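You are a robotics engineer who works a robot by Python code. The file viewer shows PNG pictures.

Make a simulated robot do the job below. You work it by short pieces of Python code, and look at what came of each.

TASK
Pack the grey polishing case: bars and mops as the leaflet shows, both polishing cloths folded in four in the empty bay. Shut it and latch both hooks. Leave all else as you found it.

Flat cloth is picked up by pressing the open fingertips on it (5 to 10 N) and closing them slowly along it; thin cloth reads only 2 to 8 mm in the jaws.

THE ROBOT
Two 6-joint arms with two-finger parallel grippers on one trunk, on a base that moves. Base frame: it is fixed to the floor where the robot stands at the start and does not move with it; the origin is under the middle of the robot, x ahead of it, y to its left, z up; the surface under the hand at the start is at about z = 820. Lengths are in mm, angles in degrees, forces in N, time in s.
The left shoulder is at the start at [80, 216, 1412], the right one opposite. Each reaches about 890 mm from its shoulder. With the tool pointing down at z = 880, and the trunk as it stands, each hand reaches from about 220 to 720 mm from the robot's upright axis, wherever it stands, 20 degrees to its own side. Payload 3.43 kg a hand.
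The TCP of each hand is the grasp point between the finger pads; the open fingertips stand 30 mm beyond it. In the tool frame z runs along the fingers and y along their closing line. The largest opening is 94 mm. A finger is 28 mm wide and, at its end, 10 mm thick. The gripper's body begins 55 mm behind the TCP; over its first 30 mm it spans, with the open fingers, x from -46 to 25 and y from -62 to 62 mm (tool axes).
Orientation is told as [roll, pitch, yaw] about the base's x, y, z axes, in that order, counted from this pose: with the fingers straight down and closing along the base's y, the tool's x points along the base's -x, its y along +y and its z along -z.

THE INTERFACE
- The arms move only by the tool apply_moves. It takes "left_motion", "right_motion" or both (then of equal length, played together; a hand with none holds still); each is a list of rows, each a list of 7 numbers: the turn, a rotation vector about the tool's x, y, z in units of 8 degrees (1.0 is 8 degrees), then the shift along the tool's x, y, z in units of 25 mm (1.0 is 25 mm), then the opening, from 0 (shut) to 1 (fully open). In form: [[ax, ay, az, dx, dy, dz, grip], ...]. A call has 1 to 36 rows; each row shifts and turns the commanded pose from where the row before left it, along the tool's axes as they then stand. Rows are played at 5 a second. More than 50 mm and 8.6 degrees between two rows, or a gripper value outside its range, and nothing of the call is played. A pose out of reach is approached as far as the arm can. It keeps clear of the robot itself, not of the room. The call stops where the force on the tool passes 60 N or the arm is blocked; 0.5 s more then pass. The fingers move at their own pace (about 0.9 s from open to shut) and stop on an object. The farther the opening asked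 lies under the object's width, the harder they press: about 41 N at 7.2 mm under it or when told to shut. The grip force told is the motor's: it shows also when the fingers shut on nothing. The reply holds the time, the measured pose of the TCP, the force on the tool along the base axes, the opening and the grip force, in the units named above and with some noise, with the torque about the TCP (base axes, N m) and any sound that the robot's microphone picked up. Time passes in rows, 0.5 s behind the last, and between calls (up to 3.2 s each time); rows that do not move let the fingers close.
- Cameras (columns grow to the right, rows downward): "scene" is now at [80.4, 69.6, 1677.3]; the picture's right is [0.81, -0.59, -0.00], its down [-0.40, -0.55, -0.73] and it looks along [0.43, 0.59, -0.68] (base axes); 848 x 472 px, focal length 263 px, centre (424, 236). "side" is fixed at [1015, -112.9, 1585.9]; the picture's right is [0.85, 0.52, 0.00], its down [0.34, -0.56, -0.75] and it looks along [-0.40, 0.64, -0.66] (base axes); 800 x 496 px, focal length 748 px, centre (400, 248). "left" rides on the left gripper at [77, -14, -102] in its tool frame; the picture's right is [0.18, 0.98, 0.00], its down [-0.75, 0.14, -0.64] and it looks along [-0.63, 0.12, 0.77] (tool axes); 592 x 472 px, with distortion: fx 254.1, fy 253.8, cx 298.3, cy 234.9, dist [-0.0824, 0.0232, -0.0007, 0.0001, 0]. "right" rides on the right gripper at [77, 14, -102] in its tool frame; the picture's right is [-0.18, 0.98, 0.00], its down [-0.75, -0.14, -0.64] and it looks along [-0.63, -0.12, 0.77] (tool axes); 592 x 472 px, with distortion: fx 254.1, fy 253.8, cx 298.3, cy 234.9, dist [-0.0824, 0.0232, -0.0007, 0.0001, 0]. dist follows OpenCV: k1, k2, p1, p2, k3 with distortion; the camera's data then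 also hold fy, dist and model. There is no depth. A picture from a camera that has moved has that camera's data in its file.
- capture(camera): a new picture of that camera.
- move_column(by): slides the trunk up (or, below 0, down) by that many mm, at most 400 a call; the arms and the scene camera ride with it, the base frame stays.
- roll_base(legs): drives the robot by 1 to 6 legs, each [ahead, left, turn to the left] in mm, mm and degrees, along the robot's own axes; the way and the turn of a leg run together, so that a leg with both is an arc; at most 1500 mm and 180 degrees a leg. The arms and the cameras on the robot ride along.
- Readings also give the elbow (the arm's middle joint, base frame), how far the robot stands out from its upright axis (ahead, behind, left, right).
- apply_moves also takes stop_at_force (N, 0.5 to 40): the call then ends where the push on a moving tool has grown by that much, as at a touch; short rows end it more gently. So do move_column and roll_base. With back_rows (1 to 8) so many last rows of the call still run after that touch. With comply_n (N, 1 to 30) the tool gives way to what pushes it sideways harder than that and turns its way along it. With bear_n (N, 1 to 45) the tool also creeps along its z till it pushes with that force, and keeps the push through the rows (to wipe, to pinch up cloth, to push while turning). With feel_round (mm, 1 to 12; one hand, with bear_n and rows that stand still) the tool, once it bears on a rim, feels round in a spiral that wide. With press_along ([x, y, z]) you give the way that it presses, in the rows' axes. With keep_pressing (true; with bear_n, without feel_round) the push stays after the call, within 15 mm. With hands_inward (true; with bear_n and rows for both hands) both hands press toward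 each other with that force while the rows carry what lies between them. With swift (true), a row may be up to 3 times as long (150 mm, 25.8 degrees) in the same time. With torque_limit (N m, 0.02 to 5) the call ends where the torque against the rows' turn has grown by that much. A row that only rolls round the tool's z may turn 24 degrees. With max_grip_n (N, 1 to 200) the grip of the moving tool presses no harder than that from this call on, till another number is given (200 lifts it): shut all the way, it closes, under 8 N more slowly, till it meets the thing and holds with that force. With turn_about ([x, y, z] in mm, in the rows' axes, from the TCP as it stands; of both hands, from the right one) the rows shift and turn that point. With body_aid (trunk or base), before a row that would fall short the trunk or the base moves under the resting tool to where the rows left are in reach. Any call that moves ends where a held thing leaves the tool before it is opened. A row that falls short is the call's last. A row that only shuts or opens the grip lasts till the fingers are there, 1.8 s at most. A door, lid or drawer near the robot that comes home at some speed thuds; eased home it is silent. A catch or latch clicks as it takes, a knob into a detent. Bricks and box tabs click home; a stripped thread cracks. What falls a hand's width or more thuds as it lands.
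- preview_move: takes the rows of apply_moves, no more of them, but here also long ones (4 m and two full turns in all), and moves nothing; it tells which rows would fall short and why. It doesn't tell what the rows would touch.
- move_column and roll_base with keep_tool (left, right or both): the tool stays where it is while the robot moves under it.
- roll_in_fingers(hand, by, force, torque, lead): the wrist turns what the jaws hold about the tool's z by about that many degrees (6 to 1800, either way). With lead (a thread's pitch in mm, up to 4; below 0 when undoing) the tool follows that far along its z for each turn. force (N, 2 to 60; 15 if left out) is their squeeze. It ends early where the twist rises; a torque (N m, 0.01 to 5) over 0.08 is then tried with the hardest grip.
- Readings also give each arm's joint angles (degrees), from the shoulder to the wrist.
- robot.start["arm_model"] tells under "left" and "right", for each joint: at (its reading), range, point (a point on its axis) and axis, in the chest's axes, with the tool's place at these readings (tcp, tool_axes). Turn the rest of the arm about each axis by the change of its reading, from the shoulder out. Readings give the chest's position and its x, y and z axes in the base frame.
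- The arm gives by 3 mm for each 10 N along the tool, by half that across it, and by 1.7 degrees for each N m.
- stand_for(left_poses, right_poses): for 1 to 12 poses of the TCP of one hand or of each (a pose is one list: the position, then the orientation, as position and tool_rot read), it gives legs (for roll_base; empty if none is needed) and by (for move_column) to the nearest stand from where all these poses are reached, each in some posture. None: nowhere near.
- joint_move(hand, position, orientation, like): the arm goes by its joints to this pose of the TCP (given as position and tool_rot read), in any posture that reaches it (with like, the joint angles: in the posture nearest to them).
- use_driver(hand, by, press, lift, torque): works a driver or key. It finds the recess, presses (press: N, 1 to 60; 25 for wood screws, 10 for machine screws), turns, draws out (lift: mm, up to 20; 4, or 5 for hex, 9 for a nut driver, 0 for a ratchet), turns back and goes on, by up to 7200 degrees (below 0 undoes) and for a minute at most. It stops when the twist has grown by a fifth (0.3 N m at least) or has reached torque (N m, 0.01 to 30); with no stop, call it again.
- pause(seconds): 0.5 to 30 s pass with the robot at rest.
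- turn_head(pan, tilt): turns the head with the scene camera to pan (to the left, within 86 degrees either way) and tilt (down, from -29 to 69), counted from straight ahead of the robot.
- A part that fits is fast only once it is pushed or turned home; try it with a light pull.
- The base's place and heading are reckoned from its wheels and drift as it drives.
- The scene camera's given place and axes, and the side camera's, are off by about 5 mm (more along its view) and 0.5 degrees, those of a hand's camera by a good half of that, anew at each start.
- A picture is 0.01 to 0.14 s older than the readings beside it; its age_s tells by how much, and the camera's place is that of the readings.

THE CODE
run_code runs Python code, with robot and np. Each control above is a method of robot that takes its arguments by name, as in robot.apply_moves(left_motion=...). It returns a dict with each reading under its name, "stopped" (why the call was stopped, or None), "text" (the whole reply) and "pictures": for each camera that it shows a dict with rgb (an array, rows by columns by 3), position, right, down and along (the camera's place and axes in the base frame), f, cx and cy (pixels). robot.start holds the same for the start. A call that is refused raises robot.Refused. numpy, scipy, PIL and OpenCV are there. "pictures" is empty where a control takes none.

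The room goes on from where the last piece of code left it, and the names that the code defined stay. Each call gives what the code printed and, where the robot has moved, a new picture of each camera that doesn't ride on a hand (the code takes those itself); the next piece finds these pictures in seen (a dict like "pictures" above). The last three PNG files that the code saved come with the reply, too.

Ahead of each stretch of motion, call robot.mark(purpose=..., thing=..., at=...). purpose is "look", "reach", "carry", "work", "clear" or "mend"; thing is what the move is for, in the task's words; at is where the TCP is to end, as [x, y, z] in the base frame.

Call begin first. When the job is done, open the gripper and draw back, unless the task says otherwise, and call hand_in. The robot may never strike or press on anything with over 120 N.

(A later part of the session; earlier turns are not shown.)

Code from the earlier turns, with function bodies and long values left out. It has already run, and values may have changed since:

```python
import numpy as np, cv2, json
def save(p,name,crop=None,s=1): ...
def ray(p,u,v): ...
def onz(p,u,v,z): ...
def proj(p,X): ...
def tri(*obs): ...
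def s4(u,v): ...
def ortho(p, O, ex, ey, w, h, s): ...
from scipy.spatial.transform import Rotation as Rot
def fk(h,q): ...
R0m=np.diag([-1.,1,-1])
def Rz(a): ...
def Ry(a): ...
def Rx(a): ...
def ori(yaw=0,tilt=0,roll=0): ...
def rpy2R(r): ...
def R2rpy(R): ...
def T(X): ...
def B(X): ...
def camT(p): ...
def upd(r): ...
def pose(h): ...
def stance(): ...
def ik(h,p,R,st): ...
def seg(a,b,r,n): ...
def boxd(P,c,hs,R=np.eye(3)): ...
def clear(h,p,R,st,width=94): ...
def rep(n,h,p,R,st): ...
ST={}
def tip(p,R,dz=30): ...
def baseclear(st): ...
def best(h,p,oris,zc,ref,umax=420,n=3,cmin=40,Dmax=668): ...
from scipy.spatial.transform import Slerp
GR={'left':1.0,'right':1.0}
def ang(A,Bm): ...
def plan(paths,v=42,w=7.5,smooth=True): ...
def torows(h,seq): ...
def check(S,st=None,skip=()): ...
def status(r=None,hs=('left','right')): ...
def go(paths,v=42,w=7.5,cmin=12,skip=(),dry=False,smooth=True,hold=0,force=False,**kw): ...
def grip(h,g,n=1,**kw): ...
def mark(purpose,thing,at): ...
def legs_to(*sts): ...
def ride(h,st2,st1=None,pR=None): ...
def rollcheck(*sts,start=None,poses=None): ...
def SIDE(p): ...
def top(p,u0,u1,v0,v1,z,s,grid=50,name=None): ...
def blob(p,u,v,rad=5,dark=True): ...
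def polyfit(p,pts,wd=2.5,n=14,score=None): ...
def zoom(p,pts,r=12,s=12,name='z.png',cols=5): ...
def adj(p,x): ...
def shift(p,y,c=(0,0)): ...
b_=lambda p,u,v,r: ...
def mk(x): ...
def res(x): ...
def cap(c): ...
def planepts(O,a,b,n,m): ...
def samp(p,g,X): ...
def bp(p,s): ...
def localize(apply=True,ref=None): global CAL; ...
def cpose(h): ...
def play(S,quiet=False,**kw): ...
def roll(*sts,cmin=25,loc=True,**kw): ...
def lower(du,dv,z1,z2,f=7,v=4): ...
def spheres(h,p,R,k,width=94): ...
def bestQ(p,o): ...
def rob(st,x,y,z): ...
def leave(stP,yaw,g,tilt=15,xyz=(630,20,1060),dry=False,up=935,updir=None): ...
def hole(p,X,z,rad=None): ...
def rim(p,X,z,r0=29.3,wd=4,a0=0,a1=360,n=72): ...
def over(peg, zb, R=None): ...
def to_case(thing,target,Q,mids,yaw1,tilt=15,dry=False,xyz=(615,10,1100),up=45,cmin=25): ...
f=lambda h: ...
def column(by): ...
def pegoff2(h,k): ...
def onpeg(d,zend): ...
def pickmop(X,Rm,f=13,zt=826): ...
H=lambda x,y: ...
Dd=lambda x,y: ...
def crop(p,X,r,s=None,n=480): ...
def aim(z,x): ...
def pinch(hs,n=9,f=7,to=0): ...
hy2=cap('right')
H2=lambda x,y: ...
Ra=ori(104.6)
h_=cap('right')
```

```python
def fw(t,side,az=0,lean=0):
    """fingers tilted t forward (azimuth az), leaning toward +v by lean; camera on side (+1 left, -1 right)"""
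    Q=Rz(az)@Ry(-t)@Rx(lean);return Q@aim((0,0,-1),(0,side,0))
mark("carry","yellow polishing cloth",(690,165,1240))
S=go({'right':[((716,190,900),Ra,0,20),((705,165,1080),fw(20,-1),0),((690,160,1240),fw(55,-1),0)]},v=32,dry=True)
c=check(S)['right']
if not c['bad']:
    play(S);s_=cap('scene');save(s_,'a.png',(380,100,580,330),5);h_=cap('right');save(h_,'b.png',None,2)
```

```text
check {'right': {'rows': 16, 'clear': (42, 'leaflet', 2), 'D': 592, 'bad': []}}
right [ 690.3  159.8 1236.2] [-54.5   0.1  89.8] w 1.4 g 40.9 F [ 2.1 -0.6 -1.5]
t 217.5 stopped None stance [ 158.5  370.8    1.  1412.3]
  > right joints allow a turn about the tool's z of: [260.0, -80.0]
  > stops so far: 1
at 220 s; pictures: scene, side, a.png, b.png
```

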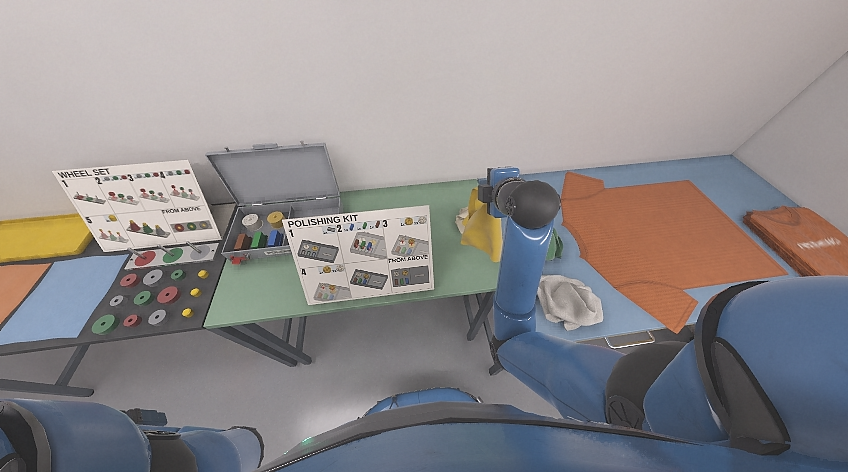

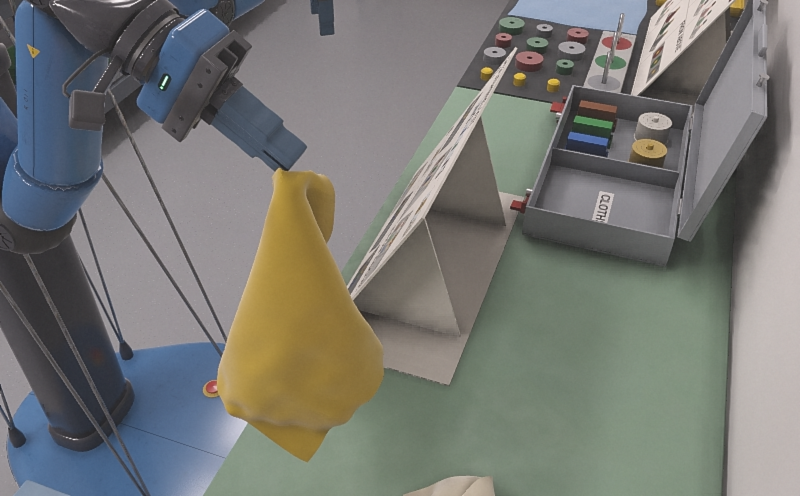

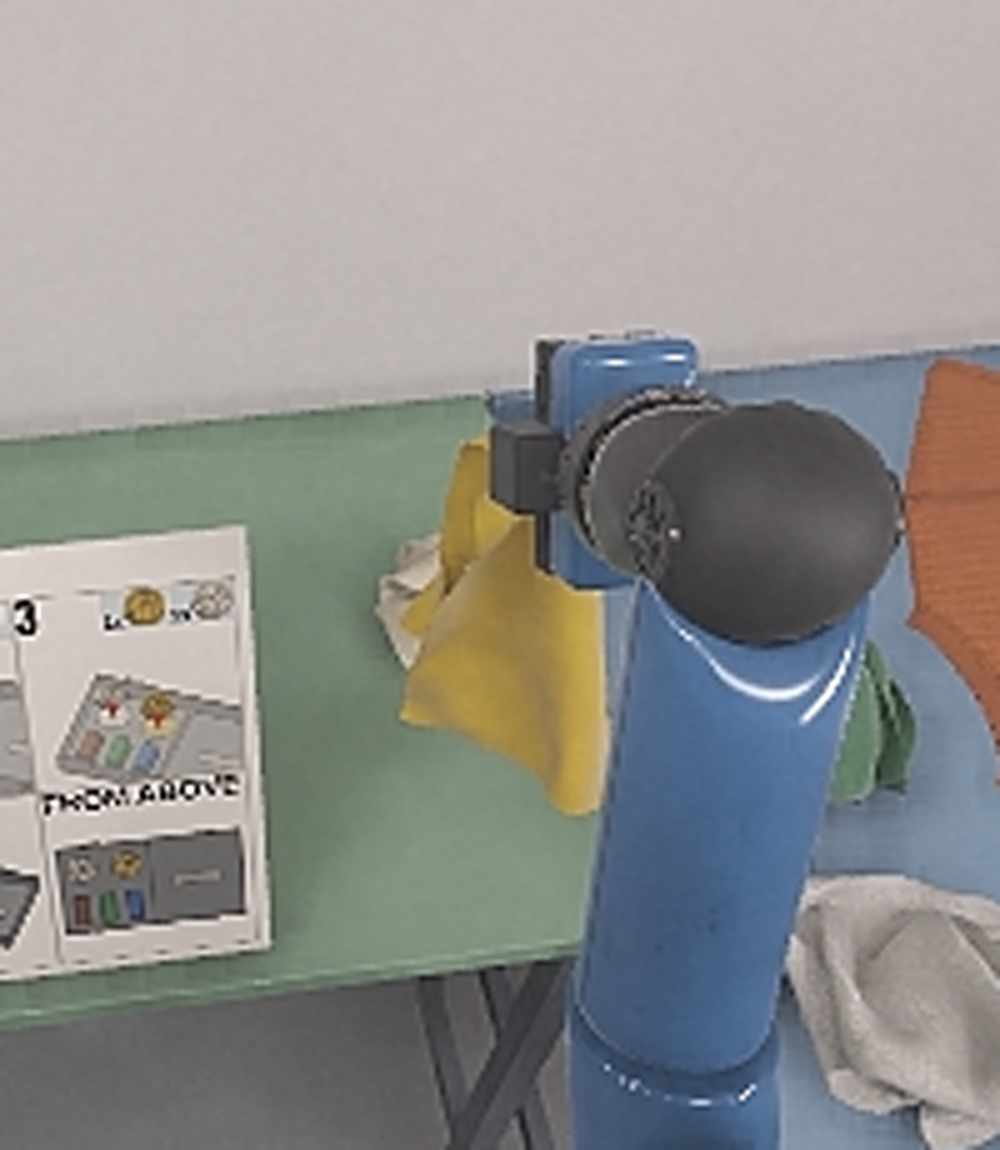

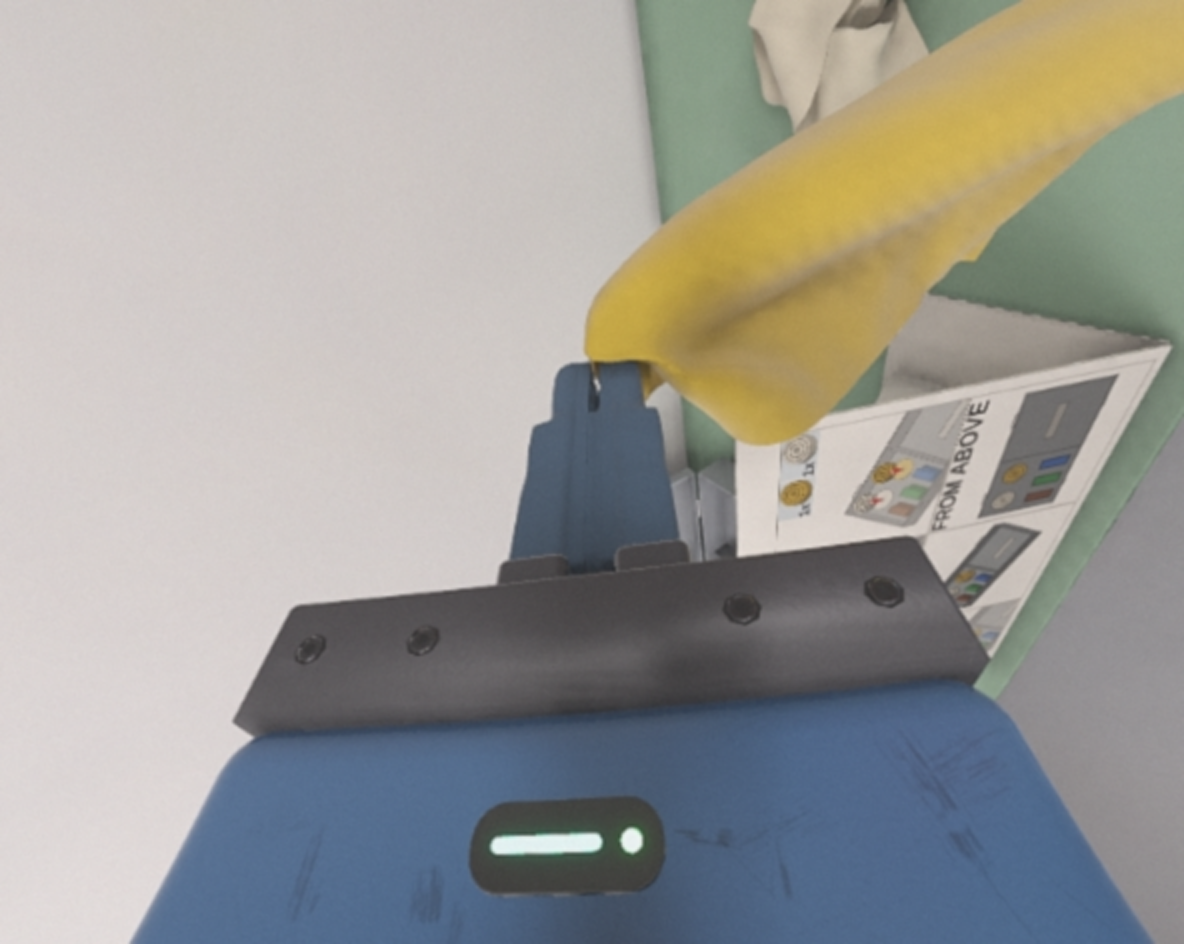

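```python
d=cap('side');save(d,'a.png',(200,140,400,480),4)
s_=cap('scene')
print(tri((d,306,461),(s_,380+402/5,100+718/5)),tri((d,306,461),(s_,380+410/5,100+610/5)))
p,R=pose('right');print(p+30*R[:,2])
for z in(850,900,950,1000): print(z,onz(d,306,461,z),proj(s_,onz(d,306,461,z)))
print(tri((h_,977/2,260/2),(s_,380+402/5,100+718/5)),tri((h_,977/2,260/2),(s_,380+410/5,100+610/5)))
l_=cap('left');save(l_,'b.png',None,1.5)
```

```text
(array([747.7, 138.8, 868.9]), [45.243034765657974, 45.24303476565815]) (array([779.2, 118.6, 937.2]), [62.91738524158546, 62.917385241585364])
[ 714.7  159.7 1218.8]
850 [716.8 109.4 850. ] [[480.5 259.7]]
900 [734.7  81.9 900. ] [[489.5 247. ]]
950 [752.6  54.3 950. ] [[499.1 233.6]]
1000 [ 770.4   26.7 1000. ] [[509.3 219.2]]
(array([712.9, 198. , 975.5]), [0.9495106548926888, 0.9495106548925514]) (array([ 710. ,  187.1, 1050.7]), [25.79059742073579, 25.79059742073574])
at 222 s; pictures: a.png, b.png
```

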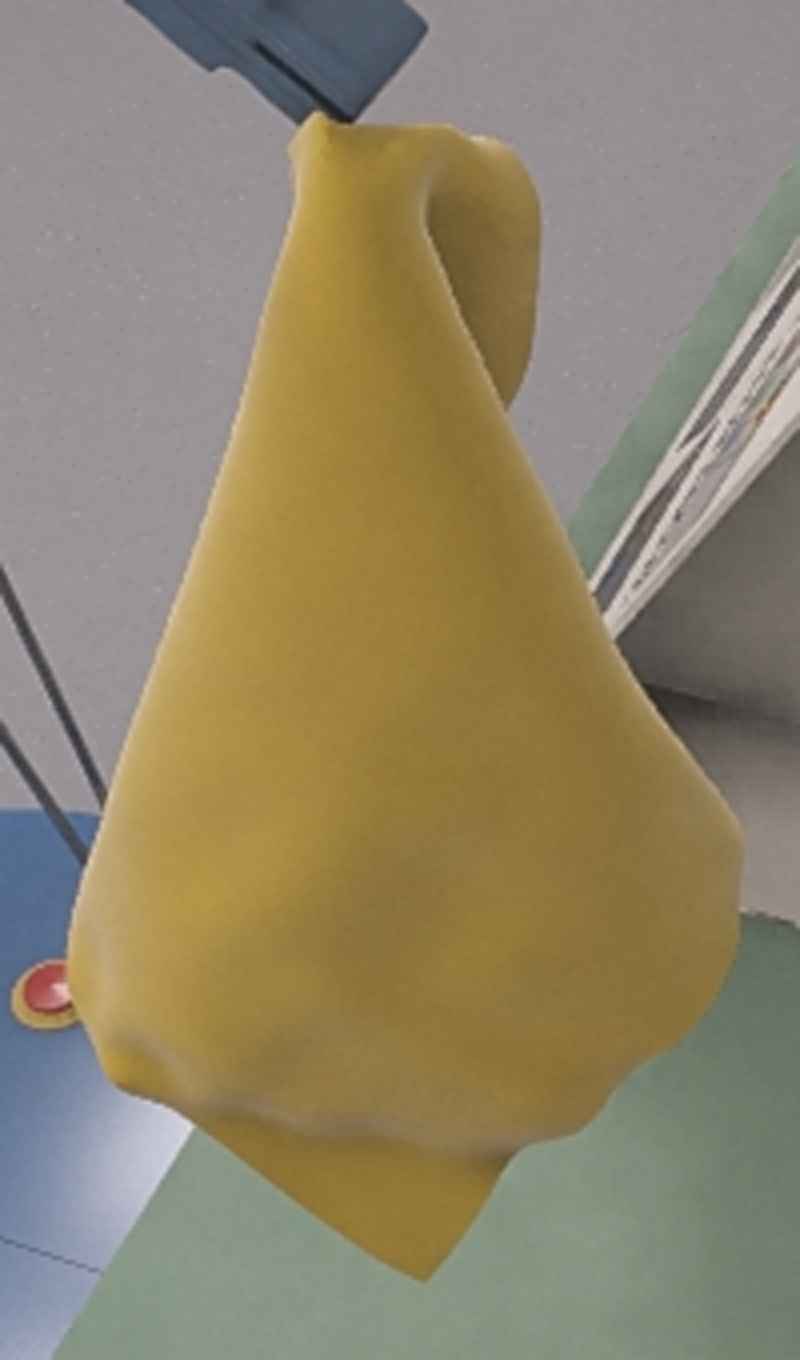

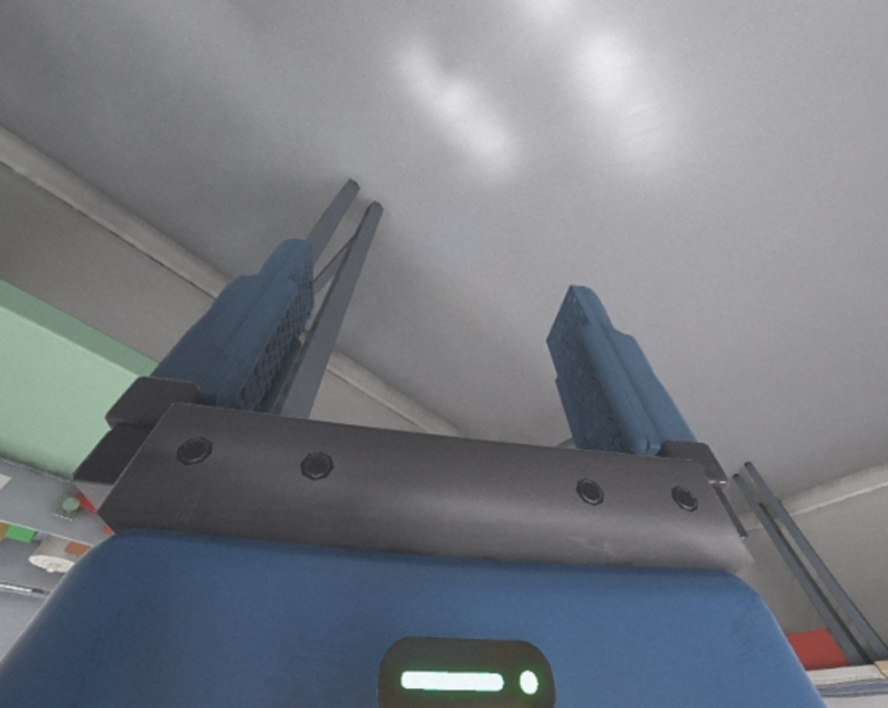

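```python
F=[105,905,0]
st=stance()
for z in(1130,1180):
  for t,az in[(45,0),(60,0),(60,20),(75,30),(60,40)]:
    R=fw(t,1,az);k=ik('right',rob(st,410,-130,z),R,st);print(z,t,az,None if k is None else (k['q'].round(),k['ok']))
for p,z,x in[((330,150,1020),(.5,-.85,-.15),(0,0,1)),((350,130,1000),(.3,-.95,0),(0,0,1)),((380,-80,870),(.3,-.95,0),(0,0,1)),((380,-80,870),(.6,-.75,-.2),(0,0,1))]:
    k=ik('left',rob(st,*p),aim(z,x),st);print(p,z,None if k is None else (k['q'].round(),k['ok'],round(k['D'])))
```

```text
1130 45 0 (array([-25.,  -9.,   0., 151., -19., -99., 106.]), False)
1130 60 0 (array([-30., -21.,   0., 150., -28., -75., 115.]), False)
1130 60 20 (array([-10., -23.,   0., 151.,   9., -69.,  82.]), False)
1130 75 30 (array([  4., -29.,   0., 145.,  42., -52.,  52.]), True)
1130 60 40 (array([  8., -17.,   0., 148.,  39., -83.,  56.]), False)
1180 45 0 (array([ -25.,    1.,    0.,  155.,  -20., -113.,  101.]), False)
1180 60 0 (array([-30., -13.,   0., 156., -27., -87., 108.]), False)
1180 60 20 (array([-10., -15.,   0., 158.,   8., -83.,  84.]), False)
1180 75 30 (array([  4., -24.,   0., 152.,  37., -61.,  61.]), False)
1180 60 40 (array([  8., -10.,   0., 153.,  39., -93.,  64.]), False)
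(330, 150, 1020) (0.5, -0.85, -0.15) (array([ 36., -27.,   0., 120.,  82., -97.,  92.]), True, 407)
(350, 130, 1000) (0.3, -0.95, 0) (array([  28.,  -18.,    0.,  104.,   89., -101.,   86.]), True, 477)
(380, -80, 870) (0.3, -0.95, 0) (array([-22.,  -6.,   0.,  69., 110., -56.,  57.]), True, 602)
(380, -80, 870) (0.6, -0.75, -0.2) (array([-38., -16.,   0.,  86., 117., -16.,  59.]), True, 549)
at 222 s; pictures: none, as the robot has not moved
```

```python
F=[90,905,0]
pr=rob(st,450,-50,1160);pl=rob(st,380,200,1010);Rl=aim((.35,-.92,-.15),(0,0,1))
Rr0=fw(55,-1);Rr1=Rr0@Rz(90);Rr2=fw(55,1)
pl0,Rl0=pose('left');sl=Slerp([0,1],Rot.from_matrix([Rl0,Rl]))
paths={'right':[((625,170,1190),Rr1,0),(pr+[-10,-60,0],Rr2,0)],'left':[(rob(st,330,450,960),sl(.5).as_matrix(),.8),(pl,Rl,.6)]}
S=go(paths,dry=True);print(ang(Rl0,Rl))
print(rollcheck([95,450,0],F,poses={'right':(pr+[-10,-60,0],Rr2),'left':(pl,Rl)}))
print([ik('left',p,R,st)['q'].round().tolist() for p,R,g in S['left'][::4]])
print([ik('right',p,R,st)['q'].round().tolist() for p,R,g in S['right'][::4]])
```

```text
check {'right': {'rows': 26, 'clear': (168, 'leaflet', 25), 'D': 284, 'bad': [(5, [-1.0, 9.0, 0.0, 148.0, -1.0, -102.0, -52.0]), (6, [-1.0, 8.0, 0.0, 148.0, -2.0, -101.0, -44.0]), (7, [-1.0, 6.0, 0.0, 149.0, -2.0, -100.0, -37.0])]}, 'left': {'rows': 26, 'clear': (129, 'leaflet', 25), 'D': 541, 'bad': [(1, [75.0, 13.0, 0.0, 100.0, 0.0, -116.0, -38.0]), (2, [73.0, 13.0, 0.0, 99.0, 0.0, -120.0, -33.0]), (3, [71.0, 14.0, 0.0, 98.0, 1.0, -123.0, -28.0])]}, 'arms': 263}
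106.02798811340253
{'base': 160, 'left': (114, 'leaflet'), 'right': (168, 'leaflet')}
[[77.0, 13.0, 0.0, 100.0, 0.0, -114.0, -41.0], [69.0, 14.0, 0.0, 98.0, 3.0, -126.0, -22.0], [62.0, 15.0, 0.0, 93.0, 14.0, -134.0, 1.0], [56.0, 15.0, 0.0, 88.0, 32.0, -137.0, 28.0], [52.0, 9.0, 0.0, 94.0, 54.0, -135.0, 56.0], [46.0, -0.0, 0.0, 100.0, 71.0, -126.0, 79.0], [38.0, -10.0, 0.0, 105.0, 82.0, -109.0, 92.0]]
[[0.0, 15.0, 0.0, 144.0, -1.0, -104.0, -88.0], [-0.0, 10.0, 0.0, 147.0, -1.0, -102.0, -59.0], [-1.0, 5.0, 0.0, 150.0, -2.0, -99.0, -29.0], [-3.0, -1.0, 0.0, 152.0, -3.0, -96.0, 2.0], [-12.0, -4.0, 0.0, 152.0, -10.0, -94.0, 37.0], [-21.0, -6.0, 0.0, 151.0, -18.0, -92.0, 72.0], [-29.0, -6.0, 0.0, 149.0, -24.0, -92.0, 106.0]]
at 222 s; pictures: none, as the robot has not moved
```

```python
def fkq(h,q,st):
    sg=1 if h=='left' else -1;yaw=sg*q[0];Q=Rz(st[2]);C=np.array([st[0],st[1],st[3]])
    S=np.array([79.7,sg*215.6,.2]);E=S+Rz(yaw)@Ry(-q[1])@np.array([37,0,-362.5]);Fm=Rz(yaw)@Ry(-(q[1]+q[3]))
    W=E+Fm@np.array([-37,0,-317.5]);R=Fm@Rz(sg*q[4])@Ry(-q[5])@Rz(sg*q[6])@R0m
    return Q@(W+205*R[:,2])+C,Q@R
def jway(h,*wps,n=4,st=None,start=None):
    """waypoints (p,R,g) reached by straight lines in joint space, as a denser list of waypoints"""
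    st=stance() if st is None else st;p,R=cpose(h) if start is None else start[:2];q=ik(h,p,R,st)['q'];g=GR[h] if start is None else start[2];out=[]
    for p,R,g2 in wps:
        q2=ik(h,p,R,st)['q']
        for f in np.linspace(0,1,n+1)[1:]: out.append((*fkq(h,q+(q2-q)*f,st),g+(g2-g)*f))
        out[-1]=(np.array(p,float),R,g2);q,g=q2,g2
    return out
print(fkq('right',ST['right_joint angles'],st)[0],pose('right')[0])
for x,y in[(450,-50),(470,-50),(470,0),(490,-50)]:
  for z,t in[(1100,35),(1100,45),(1150,45),(1150,75),(1200,85)]:
    k=ik('right',rob(st,x,y,z),fw(t,1),st);print(x,y,z,t,k['q'].round(),k['ok'])
```

```text
[ 689.9  159.7 1237. ] [ 690.3  159.8 1236.2]
450 -50 1100 35 [ -34.    5.    0.  134.  -20. -108.  113.] True
450 -50 1100 45 [-37.  -1.   0. 136. -26. -95. 116.] True
450 -50 1150 45 [ -37.    5.    0.  140.  -27. -105.  111.] True
450 -50 1150 75 [-44. -12.   0. 137. -49. -66. 130.] True
450 -50 1200 85 [-46. -11.   0. 140. -56. -61. 131.] True
470 -50 1100 35 [ -32.    7.    0.  131.  -19. -107.  112.] True
470 -50 1100 45 [-34.   1.   0. 133. -24. -94. 115.] True
470 -50 1150 45 [ -34.    7.    0.  137.  -25. -104.  110.] True
470 -50 1150 75 [-41. -10.   0. 135. -46. -64. 127.] True
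470 -50 1200 85 [-42.  -9.   0. 138. -53. -59. 129.] True
470 0 1100 35 [ -39.   11.    0.  126.  -22. -107.  117.] True
470 0 1100 45 [-42.   5.   0. 128. -29. -96. 120.] True
470 0 1150 45 [ -42.   11.    0.  132.  -30. -104.  115.] True
470 0 1150 75 [-49.  -4.   0. 130. -52. -69. 132.] True
470 0 1200 85 [-50.  -3.   0. 132. -59. -64. 132.] True
490 -50 1100 35 [ -30.    9.    0.  128.  -18. -105.  111.] True
490 -50 1100 45 [-32.   3.   0. 130. -23. -93. 114.] True
490 -50 1150 45 [ -32.    9.    0.  134.  -24. -103.  110.] True
490 -50 1150 75 [-39.  -7.   0. 133. -44. -63. 126.] True
490 -50 1200 85 [-39.  -6.   0. 135. -50. -58. 127.] True
at 222 s; pictures: none, as the robot has not moved
```

```python
F=[45,905,0]
mark("carry","yellow polishing cloth",rob(F,480,-60,1120))
r=roll([40,420,0],F)
st=stance()
pr=rob(st,480,-60,1120);Rr2=fw(40,1)
pl=rob(st,400,190,960);Rl=aim((.35,-.92,-.15),(0,0,1))
paths={'right':jway('right',(pr,Rr2,0),n=8),'left':jway('left',(pl,Rl,.6),n=8)}
S=go(paths,dry=True);c=check(S)
print([p.round().tolist() for p,R,g in S['left'][::4]],[p.round().tolist() for p,R,g in S['right'][::4]])
```

```text
rollcheck {'base': 160, 'left': (377, 'leaflet'), 'right': (188, 'leaflet')}
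drift [-0.71, -8.76, -0.19] corr 0.62
left [ 214.3 1531.8  951.1] [ 0.  -0.1 35.2] w 94.0 g 0.1 F [ 0.6 -0.6  1.1]
right [ 574.5  685.9 1235.6] [-54.6   0.   89.1] w 1.4 g 41.2 F [ 2.1 -0.7 -3.1]
t 226.4 stopped None stance [  44.6  902.1    0.4 1412.3]
  > stops so far: 1
check {'right': {'rows': 27, 'clear': (209, 'leaflet', 9), 'D': 339, 'bad': []}, 'left': {'rows': 27, 'clear': (415, 'leaflet', 26), 'D': 517, 'bad': []}, 'arms': 251}
[[219.0, 1529.0, 950.0], [292.0, 1480.0, 928.0], [358.0, 1414.0, 914.0], [407.0, 1337.0, 911.0], [438.0, 1257.0, 917.0], [450.0, 1180.0, 932.0], [446.0, 1111.0, 954.0]] [[574.0, 688.0, 1234.0], [573.0, 713.0, 1217.0], [570.0, 740.0, 1198.0], [563.0, 766.0, 1180.0], [554.0, 792.0, 1161.0], [543.0, 817.0, 1143.0], [529.0, 840.0, 1124.0]]
at 227 s; pictures: scene, side
```

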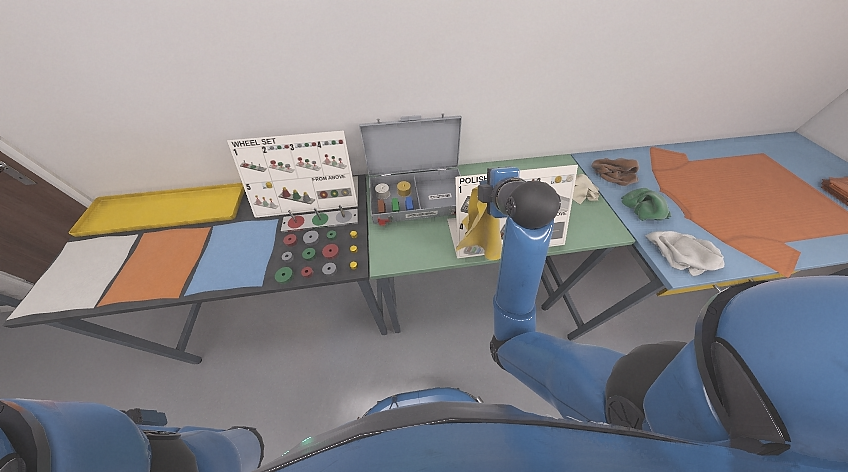

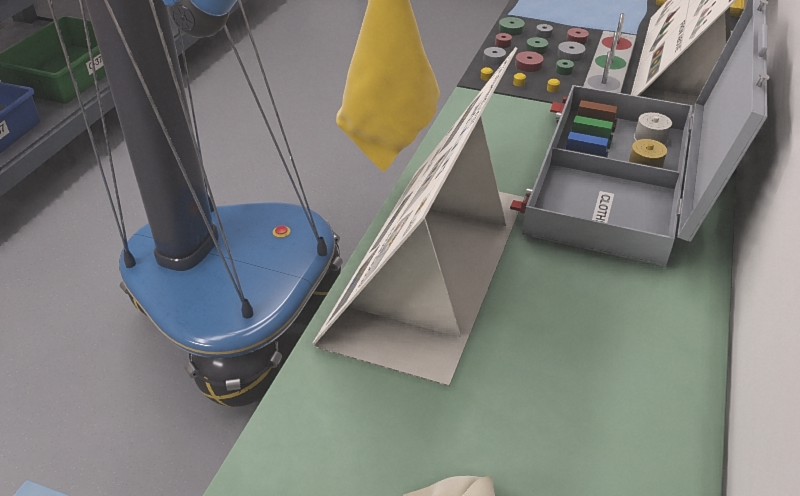

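```python
mark("reach","second corner of the yellow polishing cloth",pl)
r=play(S)
s_=cap('scene');d=cap('side');l_=cap('left');r_=cap('right')
save(s_,'a.png',(330,170,530,370),6);save(l_,'b.png',None,2);save(d,'c.png',(280,0,480,220),5)
```

```text
right [ 525.4  847.  1119.7] [ 39.8   0.1 -89.8] w 1.3 g 40.9 F [ 1.9 -1.8  0.1]
left [ 442.9 1096.6  959.9] [  0.9  81.3 111.6] w 56.9 g 0.1 F [ 0.3 -1.   3.5]
t 233.9 stopped None stance [  44.8  903.9    0.4 1412.3]
  > left joints allow a turn about the tool's z of: [250.0, -80.0]
  > right joints allow a turn about the tool's z of: [60.0, -280.0]
  > stops so far: 1
at 237 s; pictures: scene, side, a.png, b.png, c.png
```

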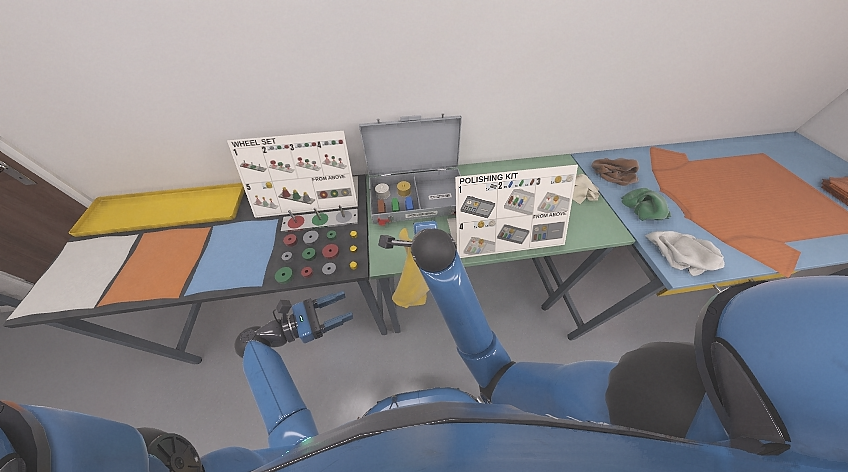

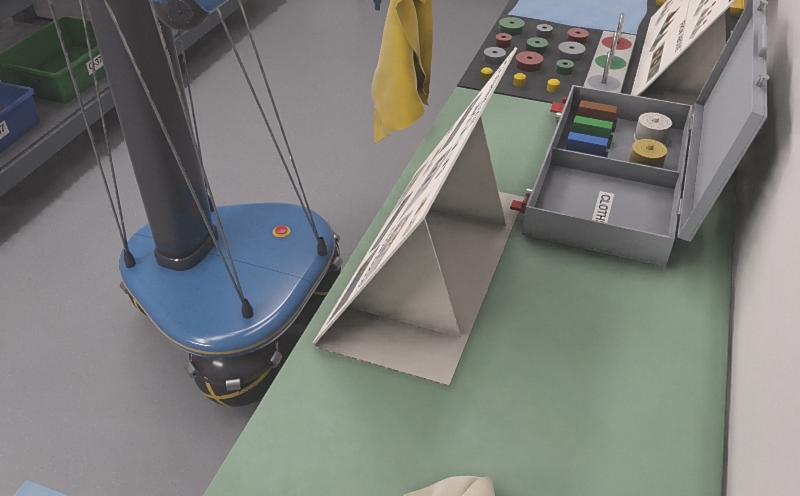

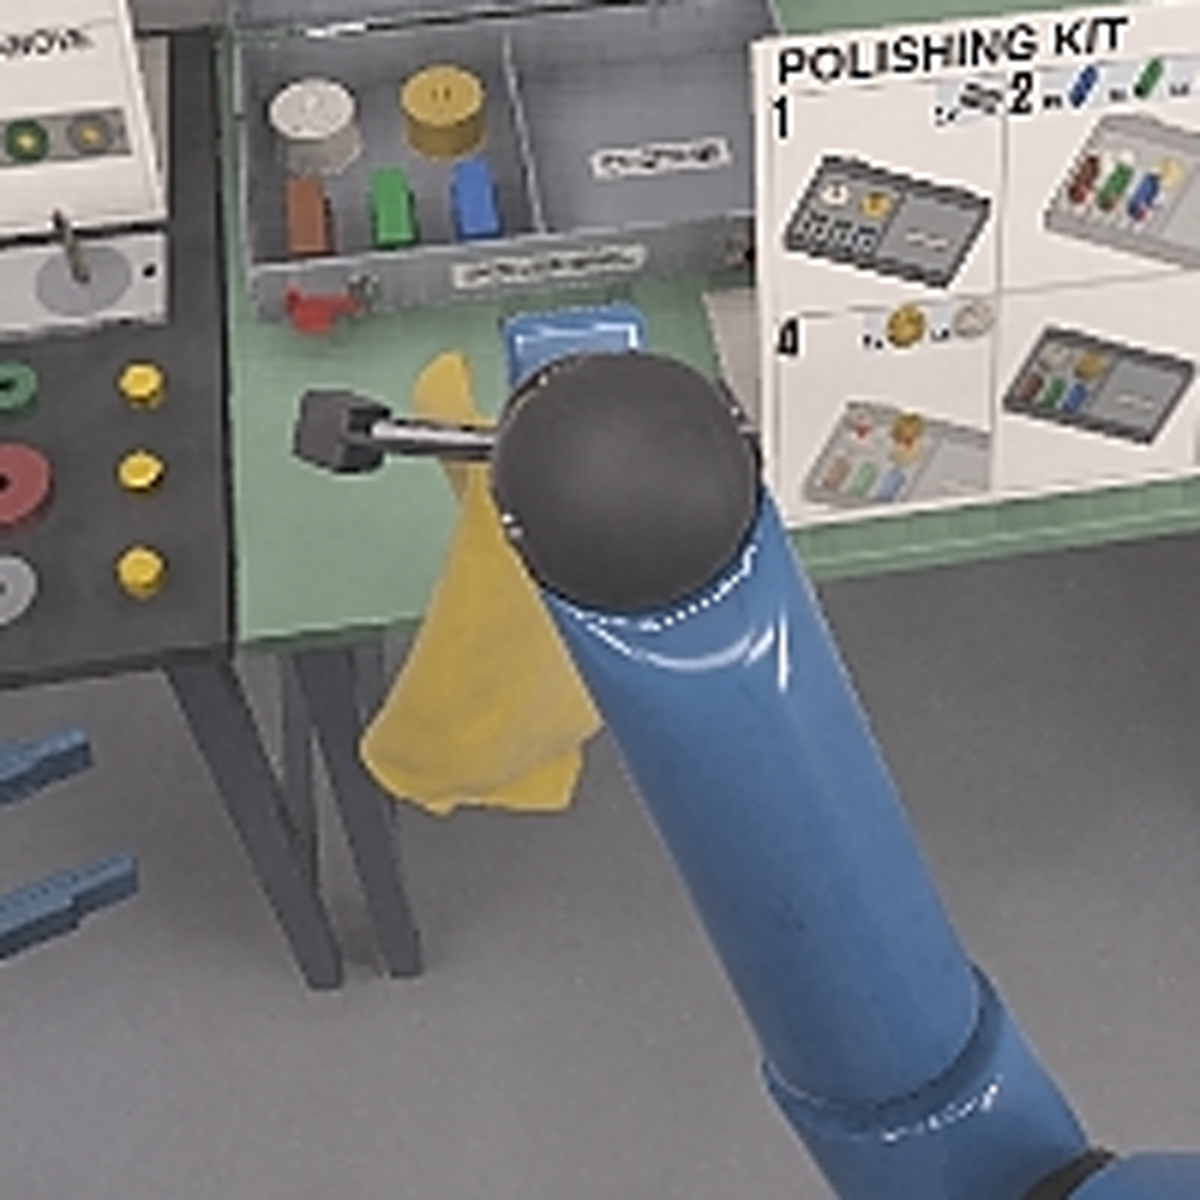

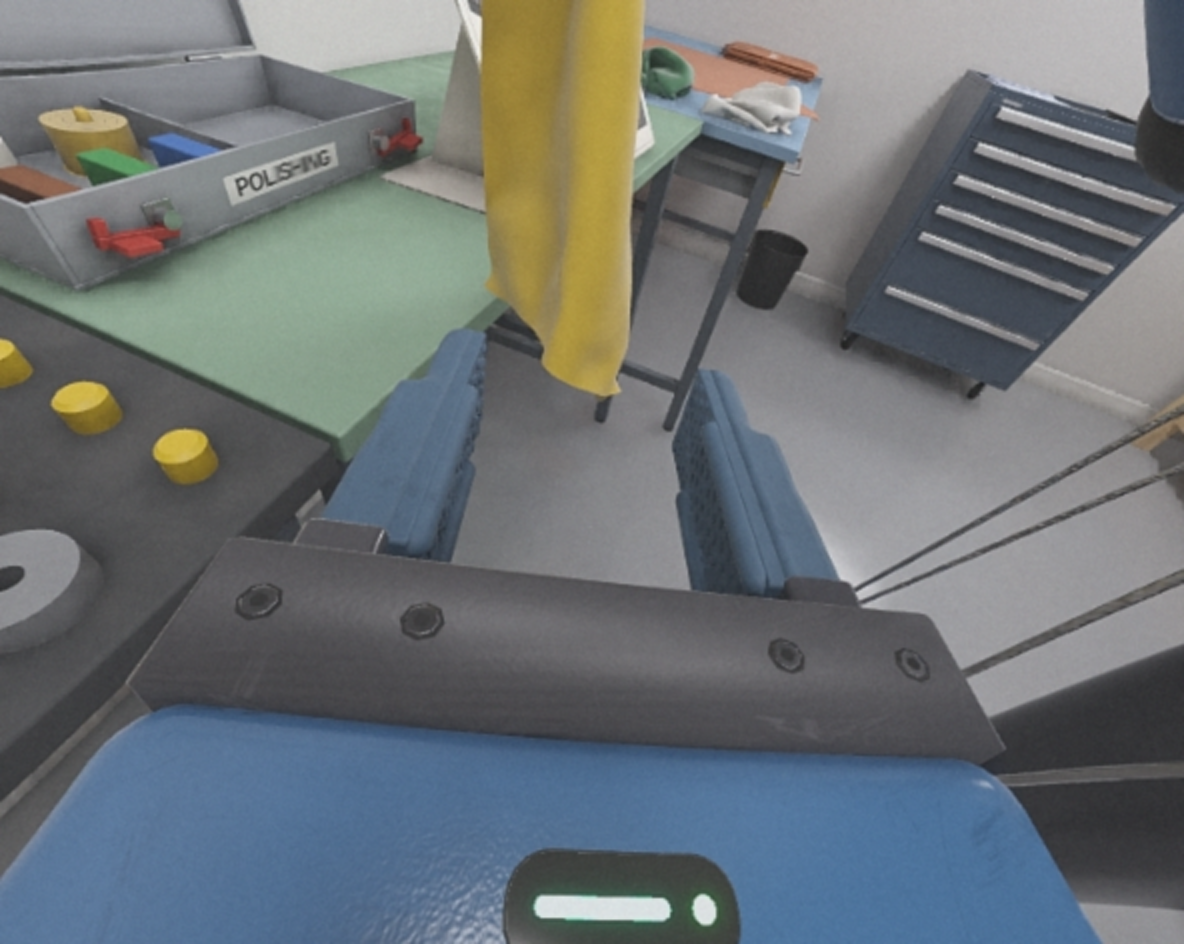

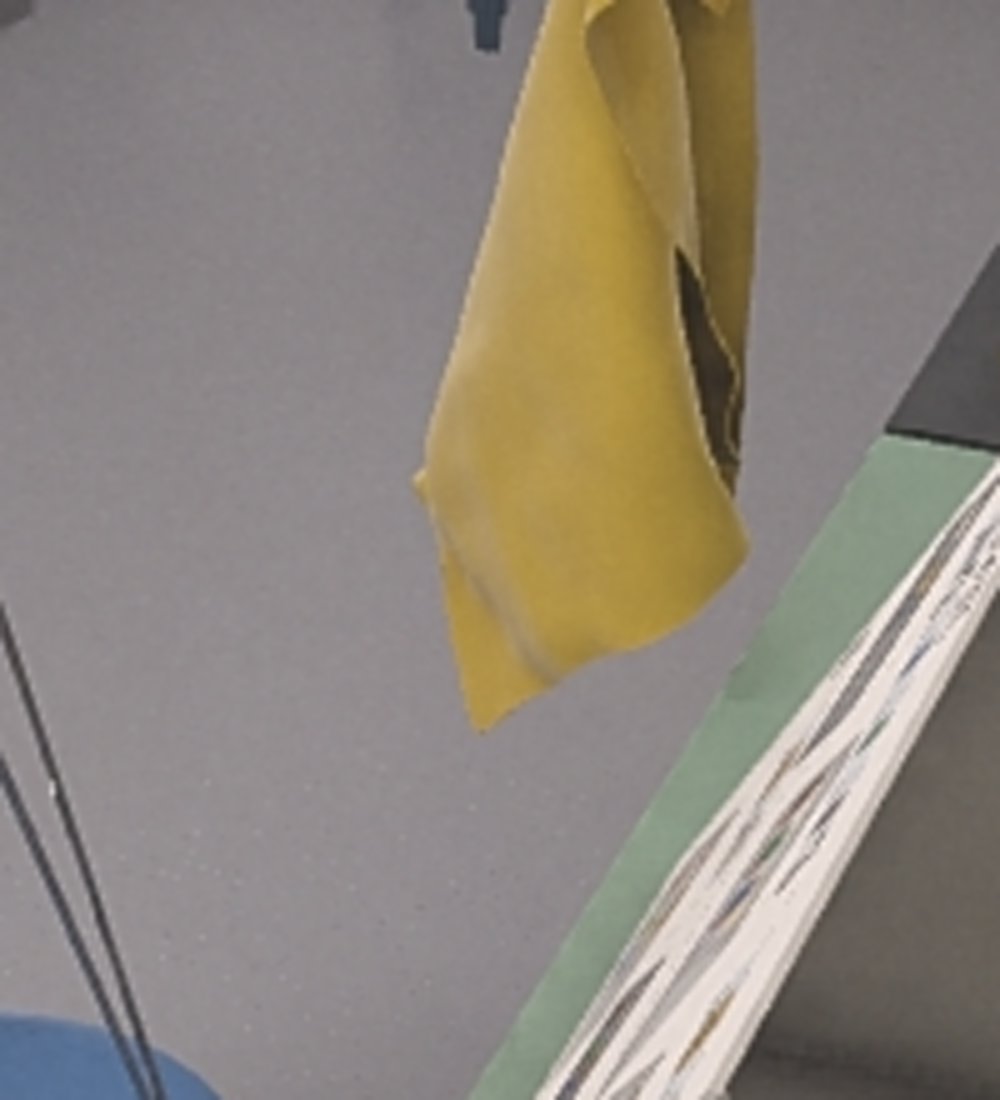

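```python
save(r_,'a.png',None,2.5)
Dd=lambda x,y:(d,280+(x+.5)/5-.5,(y+.5)/5-.5);Ll=lambda x,y:(l_,(x+.5)/2-.5,(y+.5)/2-.5);Sc=lambda x,y:(s_,330+(x+.5)/6-.5,170+(y+.5)/6-.5)
print('bottom',tri(Dd(480,735),Sc(570,808)),tri(Dd(480,735),Ll(618,392)))
print('bump',tri(Dd(414,482),Sc(440,815)),tri(Dd(414,482),Ll(618,392)))
print('L488',tri(Dd(737,478),Ll(487,288)),tri(Dd(748,550),Ll(487,288)))
p,R=pose('right');print(p+30*R[:,2])
X=(545,860,900)
def enh(p,box,s):
    t=cv2.resize(p['rgb'][box[1]:box[3],box[0]:box[2]],None,fx=s,fy=s,interpolation=cv2.INTER_CUBIC).astype('f4')
    t=t+1.5*(t-cv2.GaussianBlur(t,(0,0),2*s));return np.clip(t,0,255).astype('u1')
save(np.hstack([enh(l_,(220,0,350,220),5),enh(d,(360,0,450,157),7)[:1099+1].repeat(1,0)[:1099] if False else cv2.resize(enh(d,(360,0,450,157),7),(630,1100))]),'b.png')
```

```text
bottom (array([499.6, 852.4, 757.2]), [1.0404439204261562, 1.0404439204261282]) (array([498.2, 839.3, 766.9]), [7.4302708152855335, 7.4302708152853665])
bump (array([461.5, 918.5, 834.3]), [14.360817316903512, 14.360817316903235]) (array([465. , 908.6, 831.4]), [12.768901170516887, 12.768901170516697])
L488 (array([587.5, 903.2, 863.2]), [0.5650302950661904, 0.5650302950664031]) (array([600.5, 879.9, 847.7]), [0.3383497920350402, 0.3383497920349326])
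[ 544.6  847.1 1096.7]
at 237 s; pictures: a.png, b.png
```

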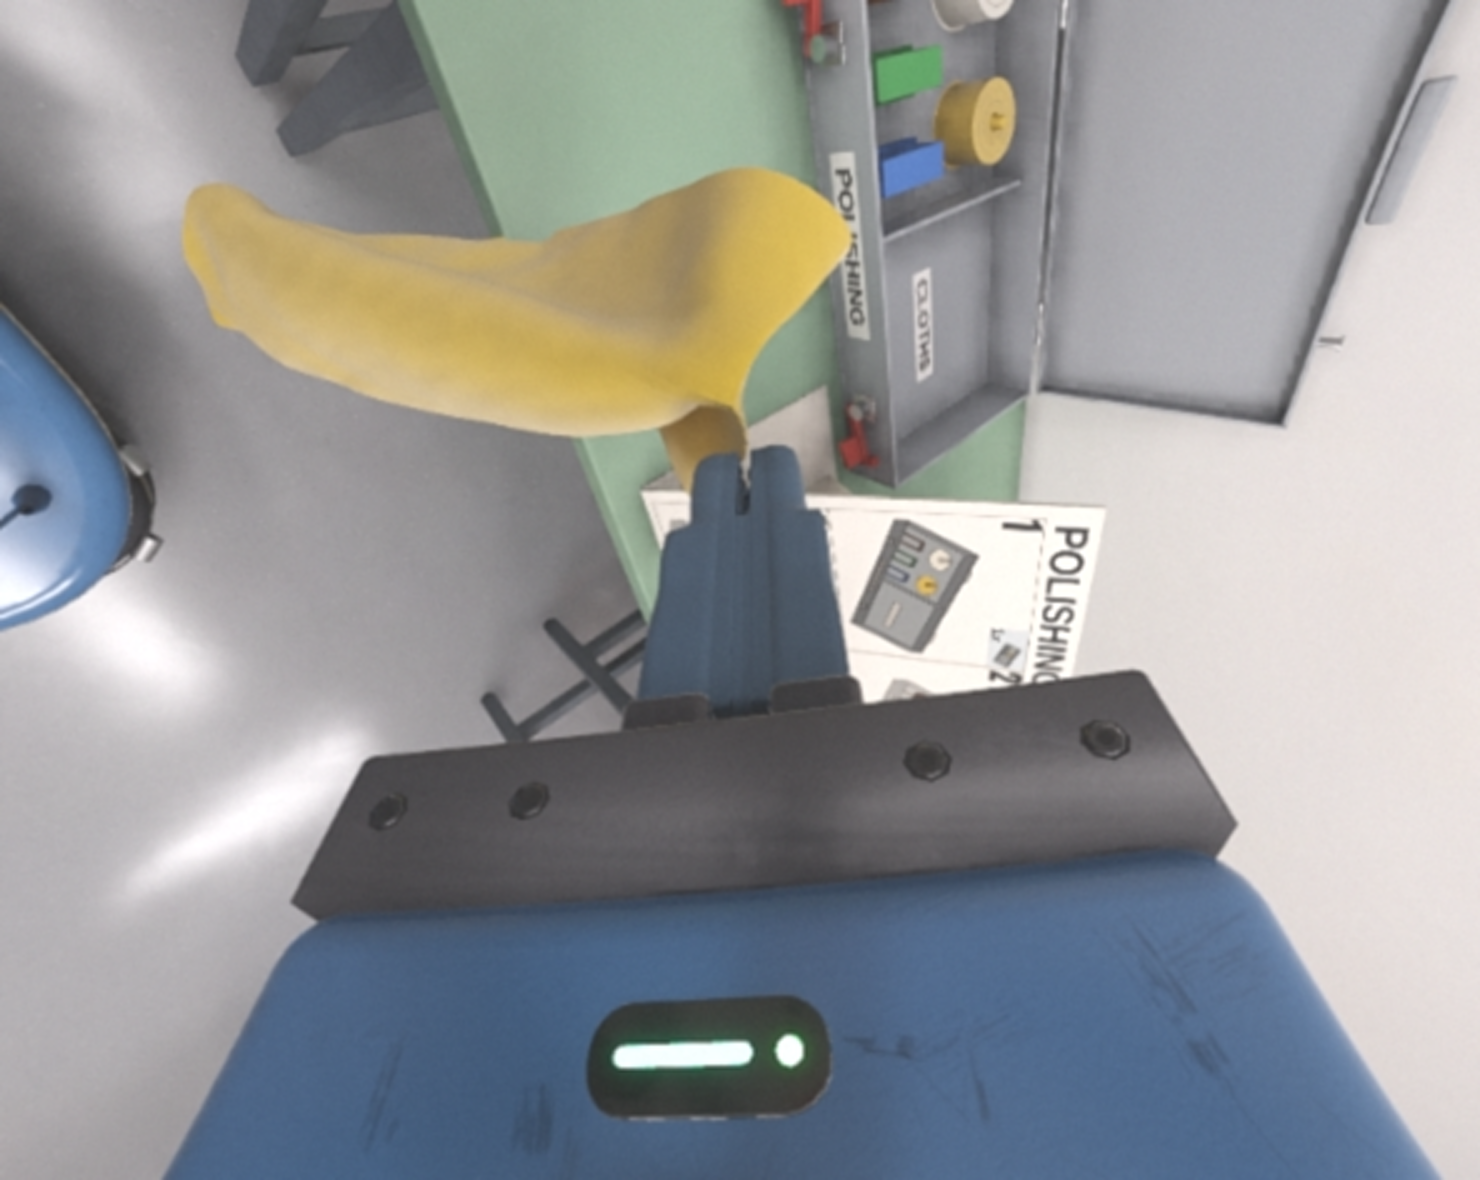

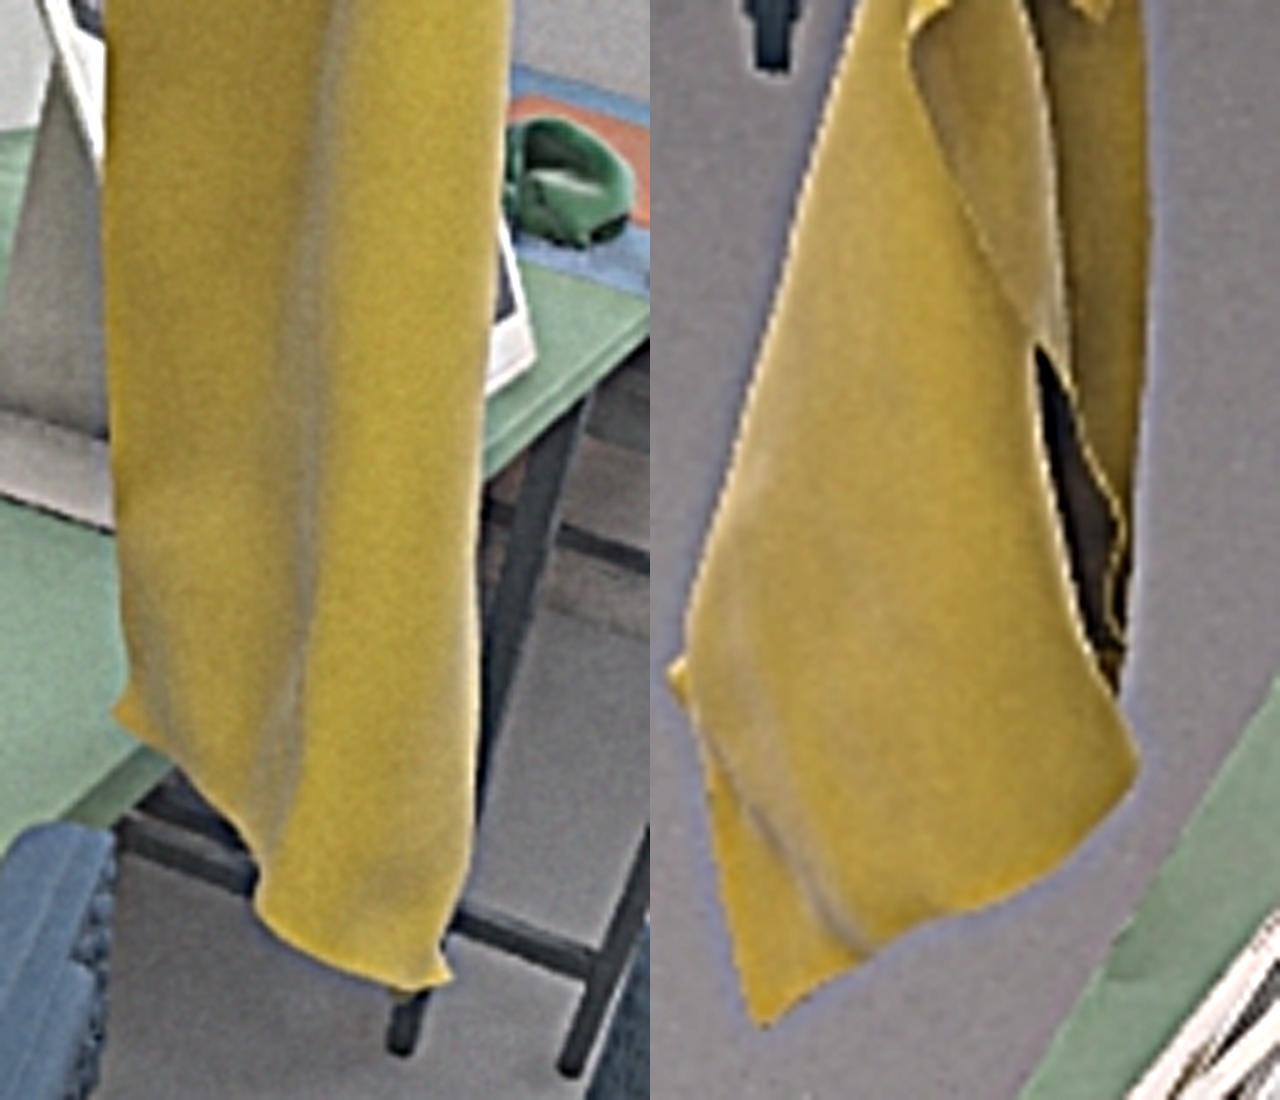

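```python
st=stance()
for az in(50,70,90):
  for tp in[(545,847,1097),(545,847,1060),(560,800,1080),(540,900,1080)]:
    R=fw(40,1,az);k=ik('right',tip(tp,R),R,st);print(az,tp,k['q'].round(),k['ok'])
```

```text
50 (545, 847, 1097) [  -7.    9.    0.  131.   27. -106.   63.] True
50 (545, 847, 1060) [ -7.   4.   0. 128.  26. -99.  60.] True
50 (560, 800, 1080) [   1.    8.    0.  127.   31. -105.   56.] True
50 (540, 900, 1080) [ -16.    7.    0.  129.   21. -100.   67.] True
70 (545, 847, 1097) [  -2.   14.    0.  123.   40. -113.   47.] True
70 (545, 847, 1060) [  -2.   10.    0.  120.   39. -108.   42.] True
70 (560, 800, 1080) [   5.   14.    0.  119.   42. -113.   40.] True
70 (540, 900, 1080) [ -10.   12.    0.  121.   35. -107.   50.] True
90 (545, 847, 1097) [  -1.   21.    0.  113.   49. -121.   32.] False
90 (545, 847, 1060) [  -1.   17.    0.  110.   46. -117.   27.] False
90 (560, 800, 1080) [   6.   21.    0.  108.   49. -122.   24.] False
90 (540, 900, 1080) [  -8.   19.    0.  112.   45. -115.   34.] False
at 237 s; pictures: none, as the robot has not moved
```

```python
R=fw(40,1,65);Rl=aim((.1,-.98,-.1),(0,0,1))
r=go({'right':[(tip((520,860,1090),R),R,0)],'left':[((470,1050,915),Rl,.6)]},w=6,hold=3)
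```

```text
right [ 511.8  844.1 1112.9] [ 40.    0.1 -24.9] w 1.4 g 40.7 F [0.6 0.5 2.9]
left [ 469.4 1051.3  914.9] [ 2.3 84.4 98.4] w 56.9 g 0.1 F [-2.  -1.3  5.8]
t 242.0 stopped None stance [  44.7  903.9    0.4 1412.3]
  > left joints allow a turn about the tool's z of: [240.0, -90.0]
  > right joints allow a turn about the tool's z of: [120.0, -220.0]
  > stops so far: 1
at 242 s; pictures: scene, side
```

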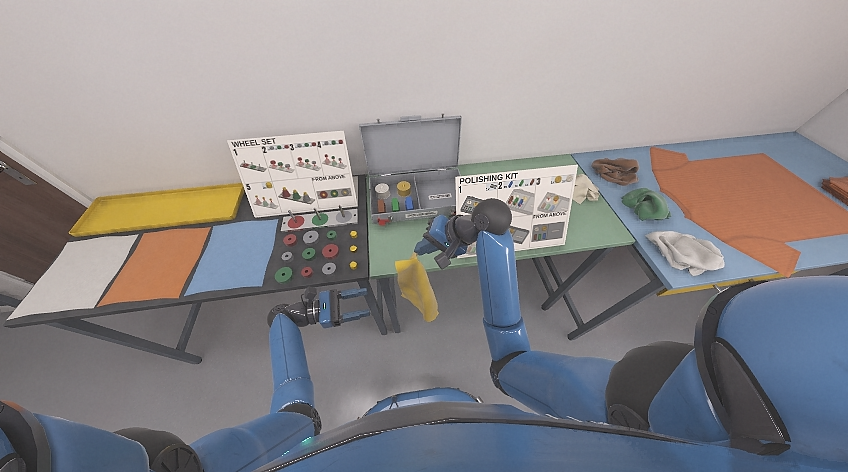

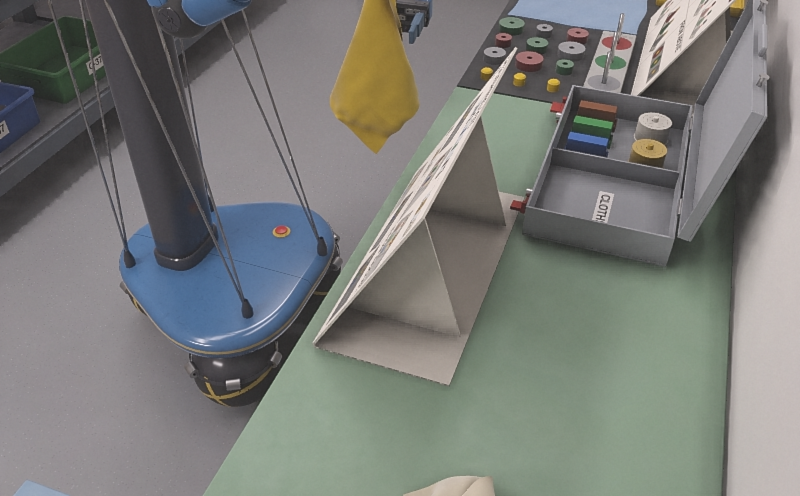

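```python
s_=cap('scene');d=cap('side');l_=cap('left')
save(enh(s_,(350,200,480,340),8),'a.png');save(enh(l_,(170,0,430,300),4),'b.png');save(enh(d,(320,0,460,170),7),'c.png')
```

```text
at 245 s; pictures: a.png, b.png, c.png
```

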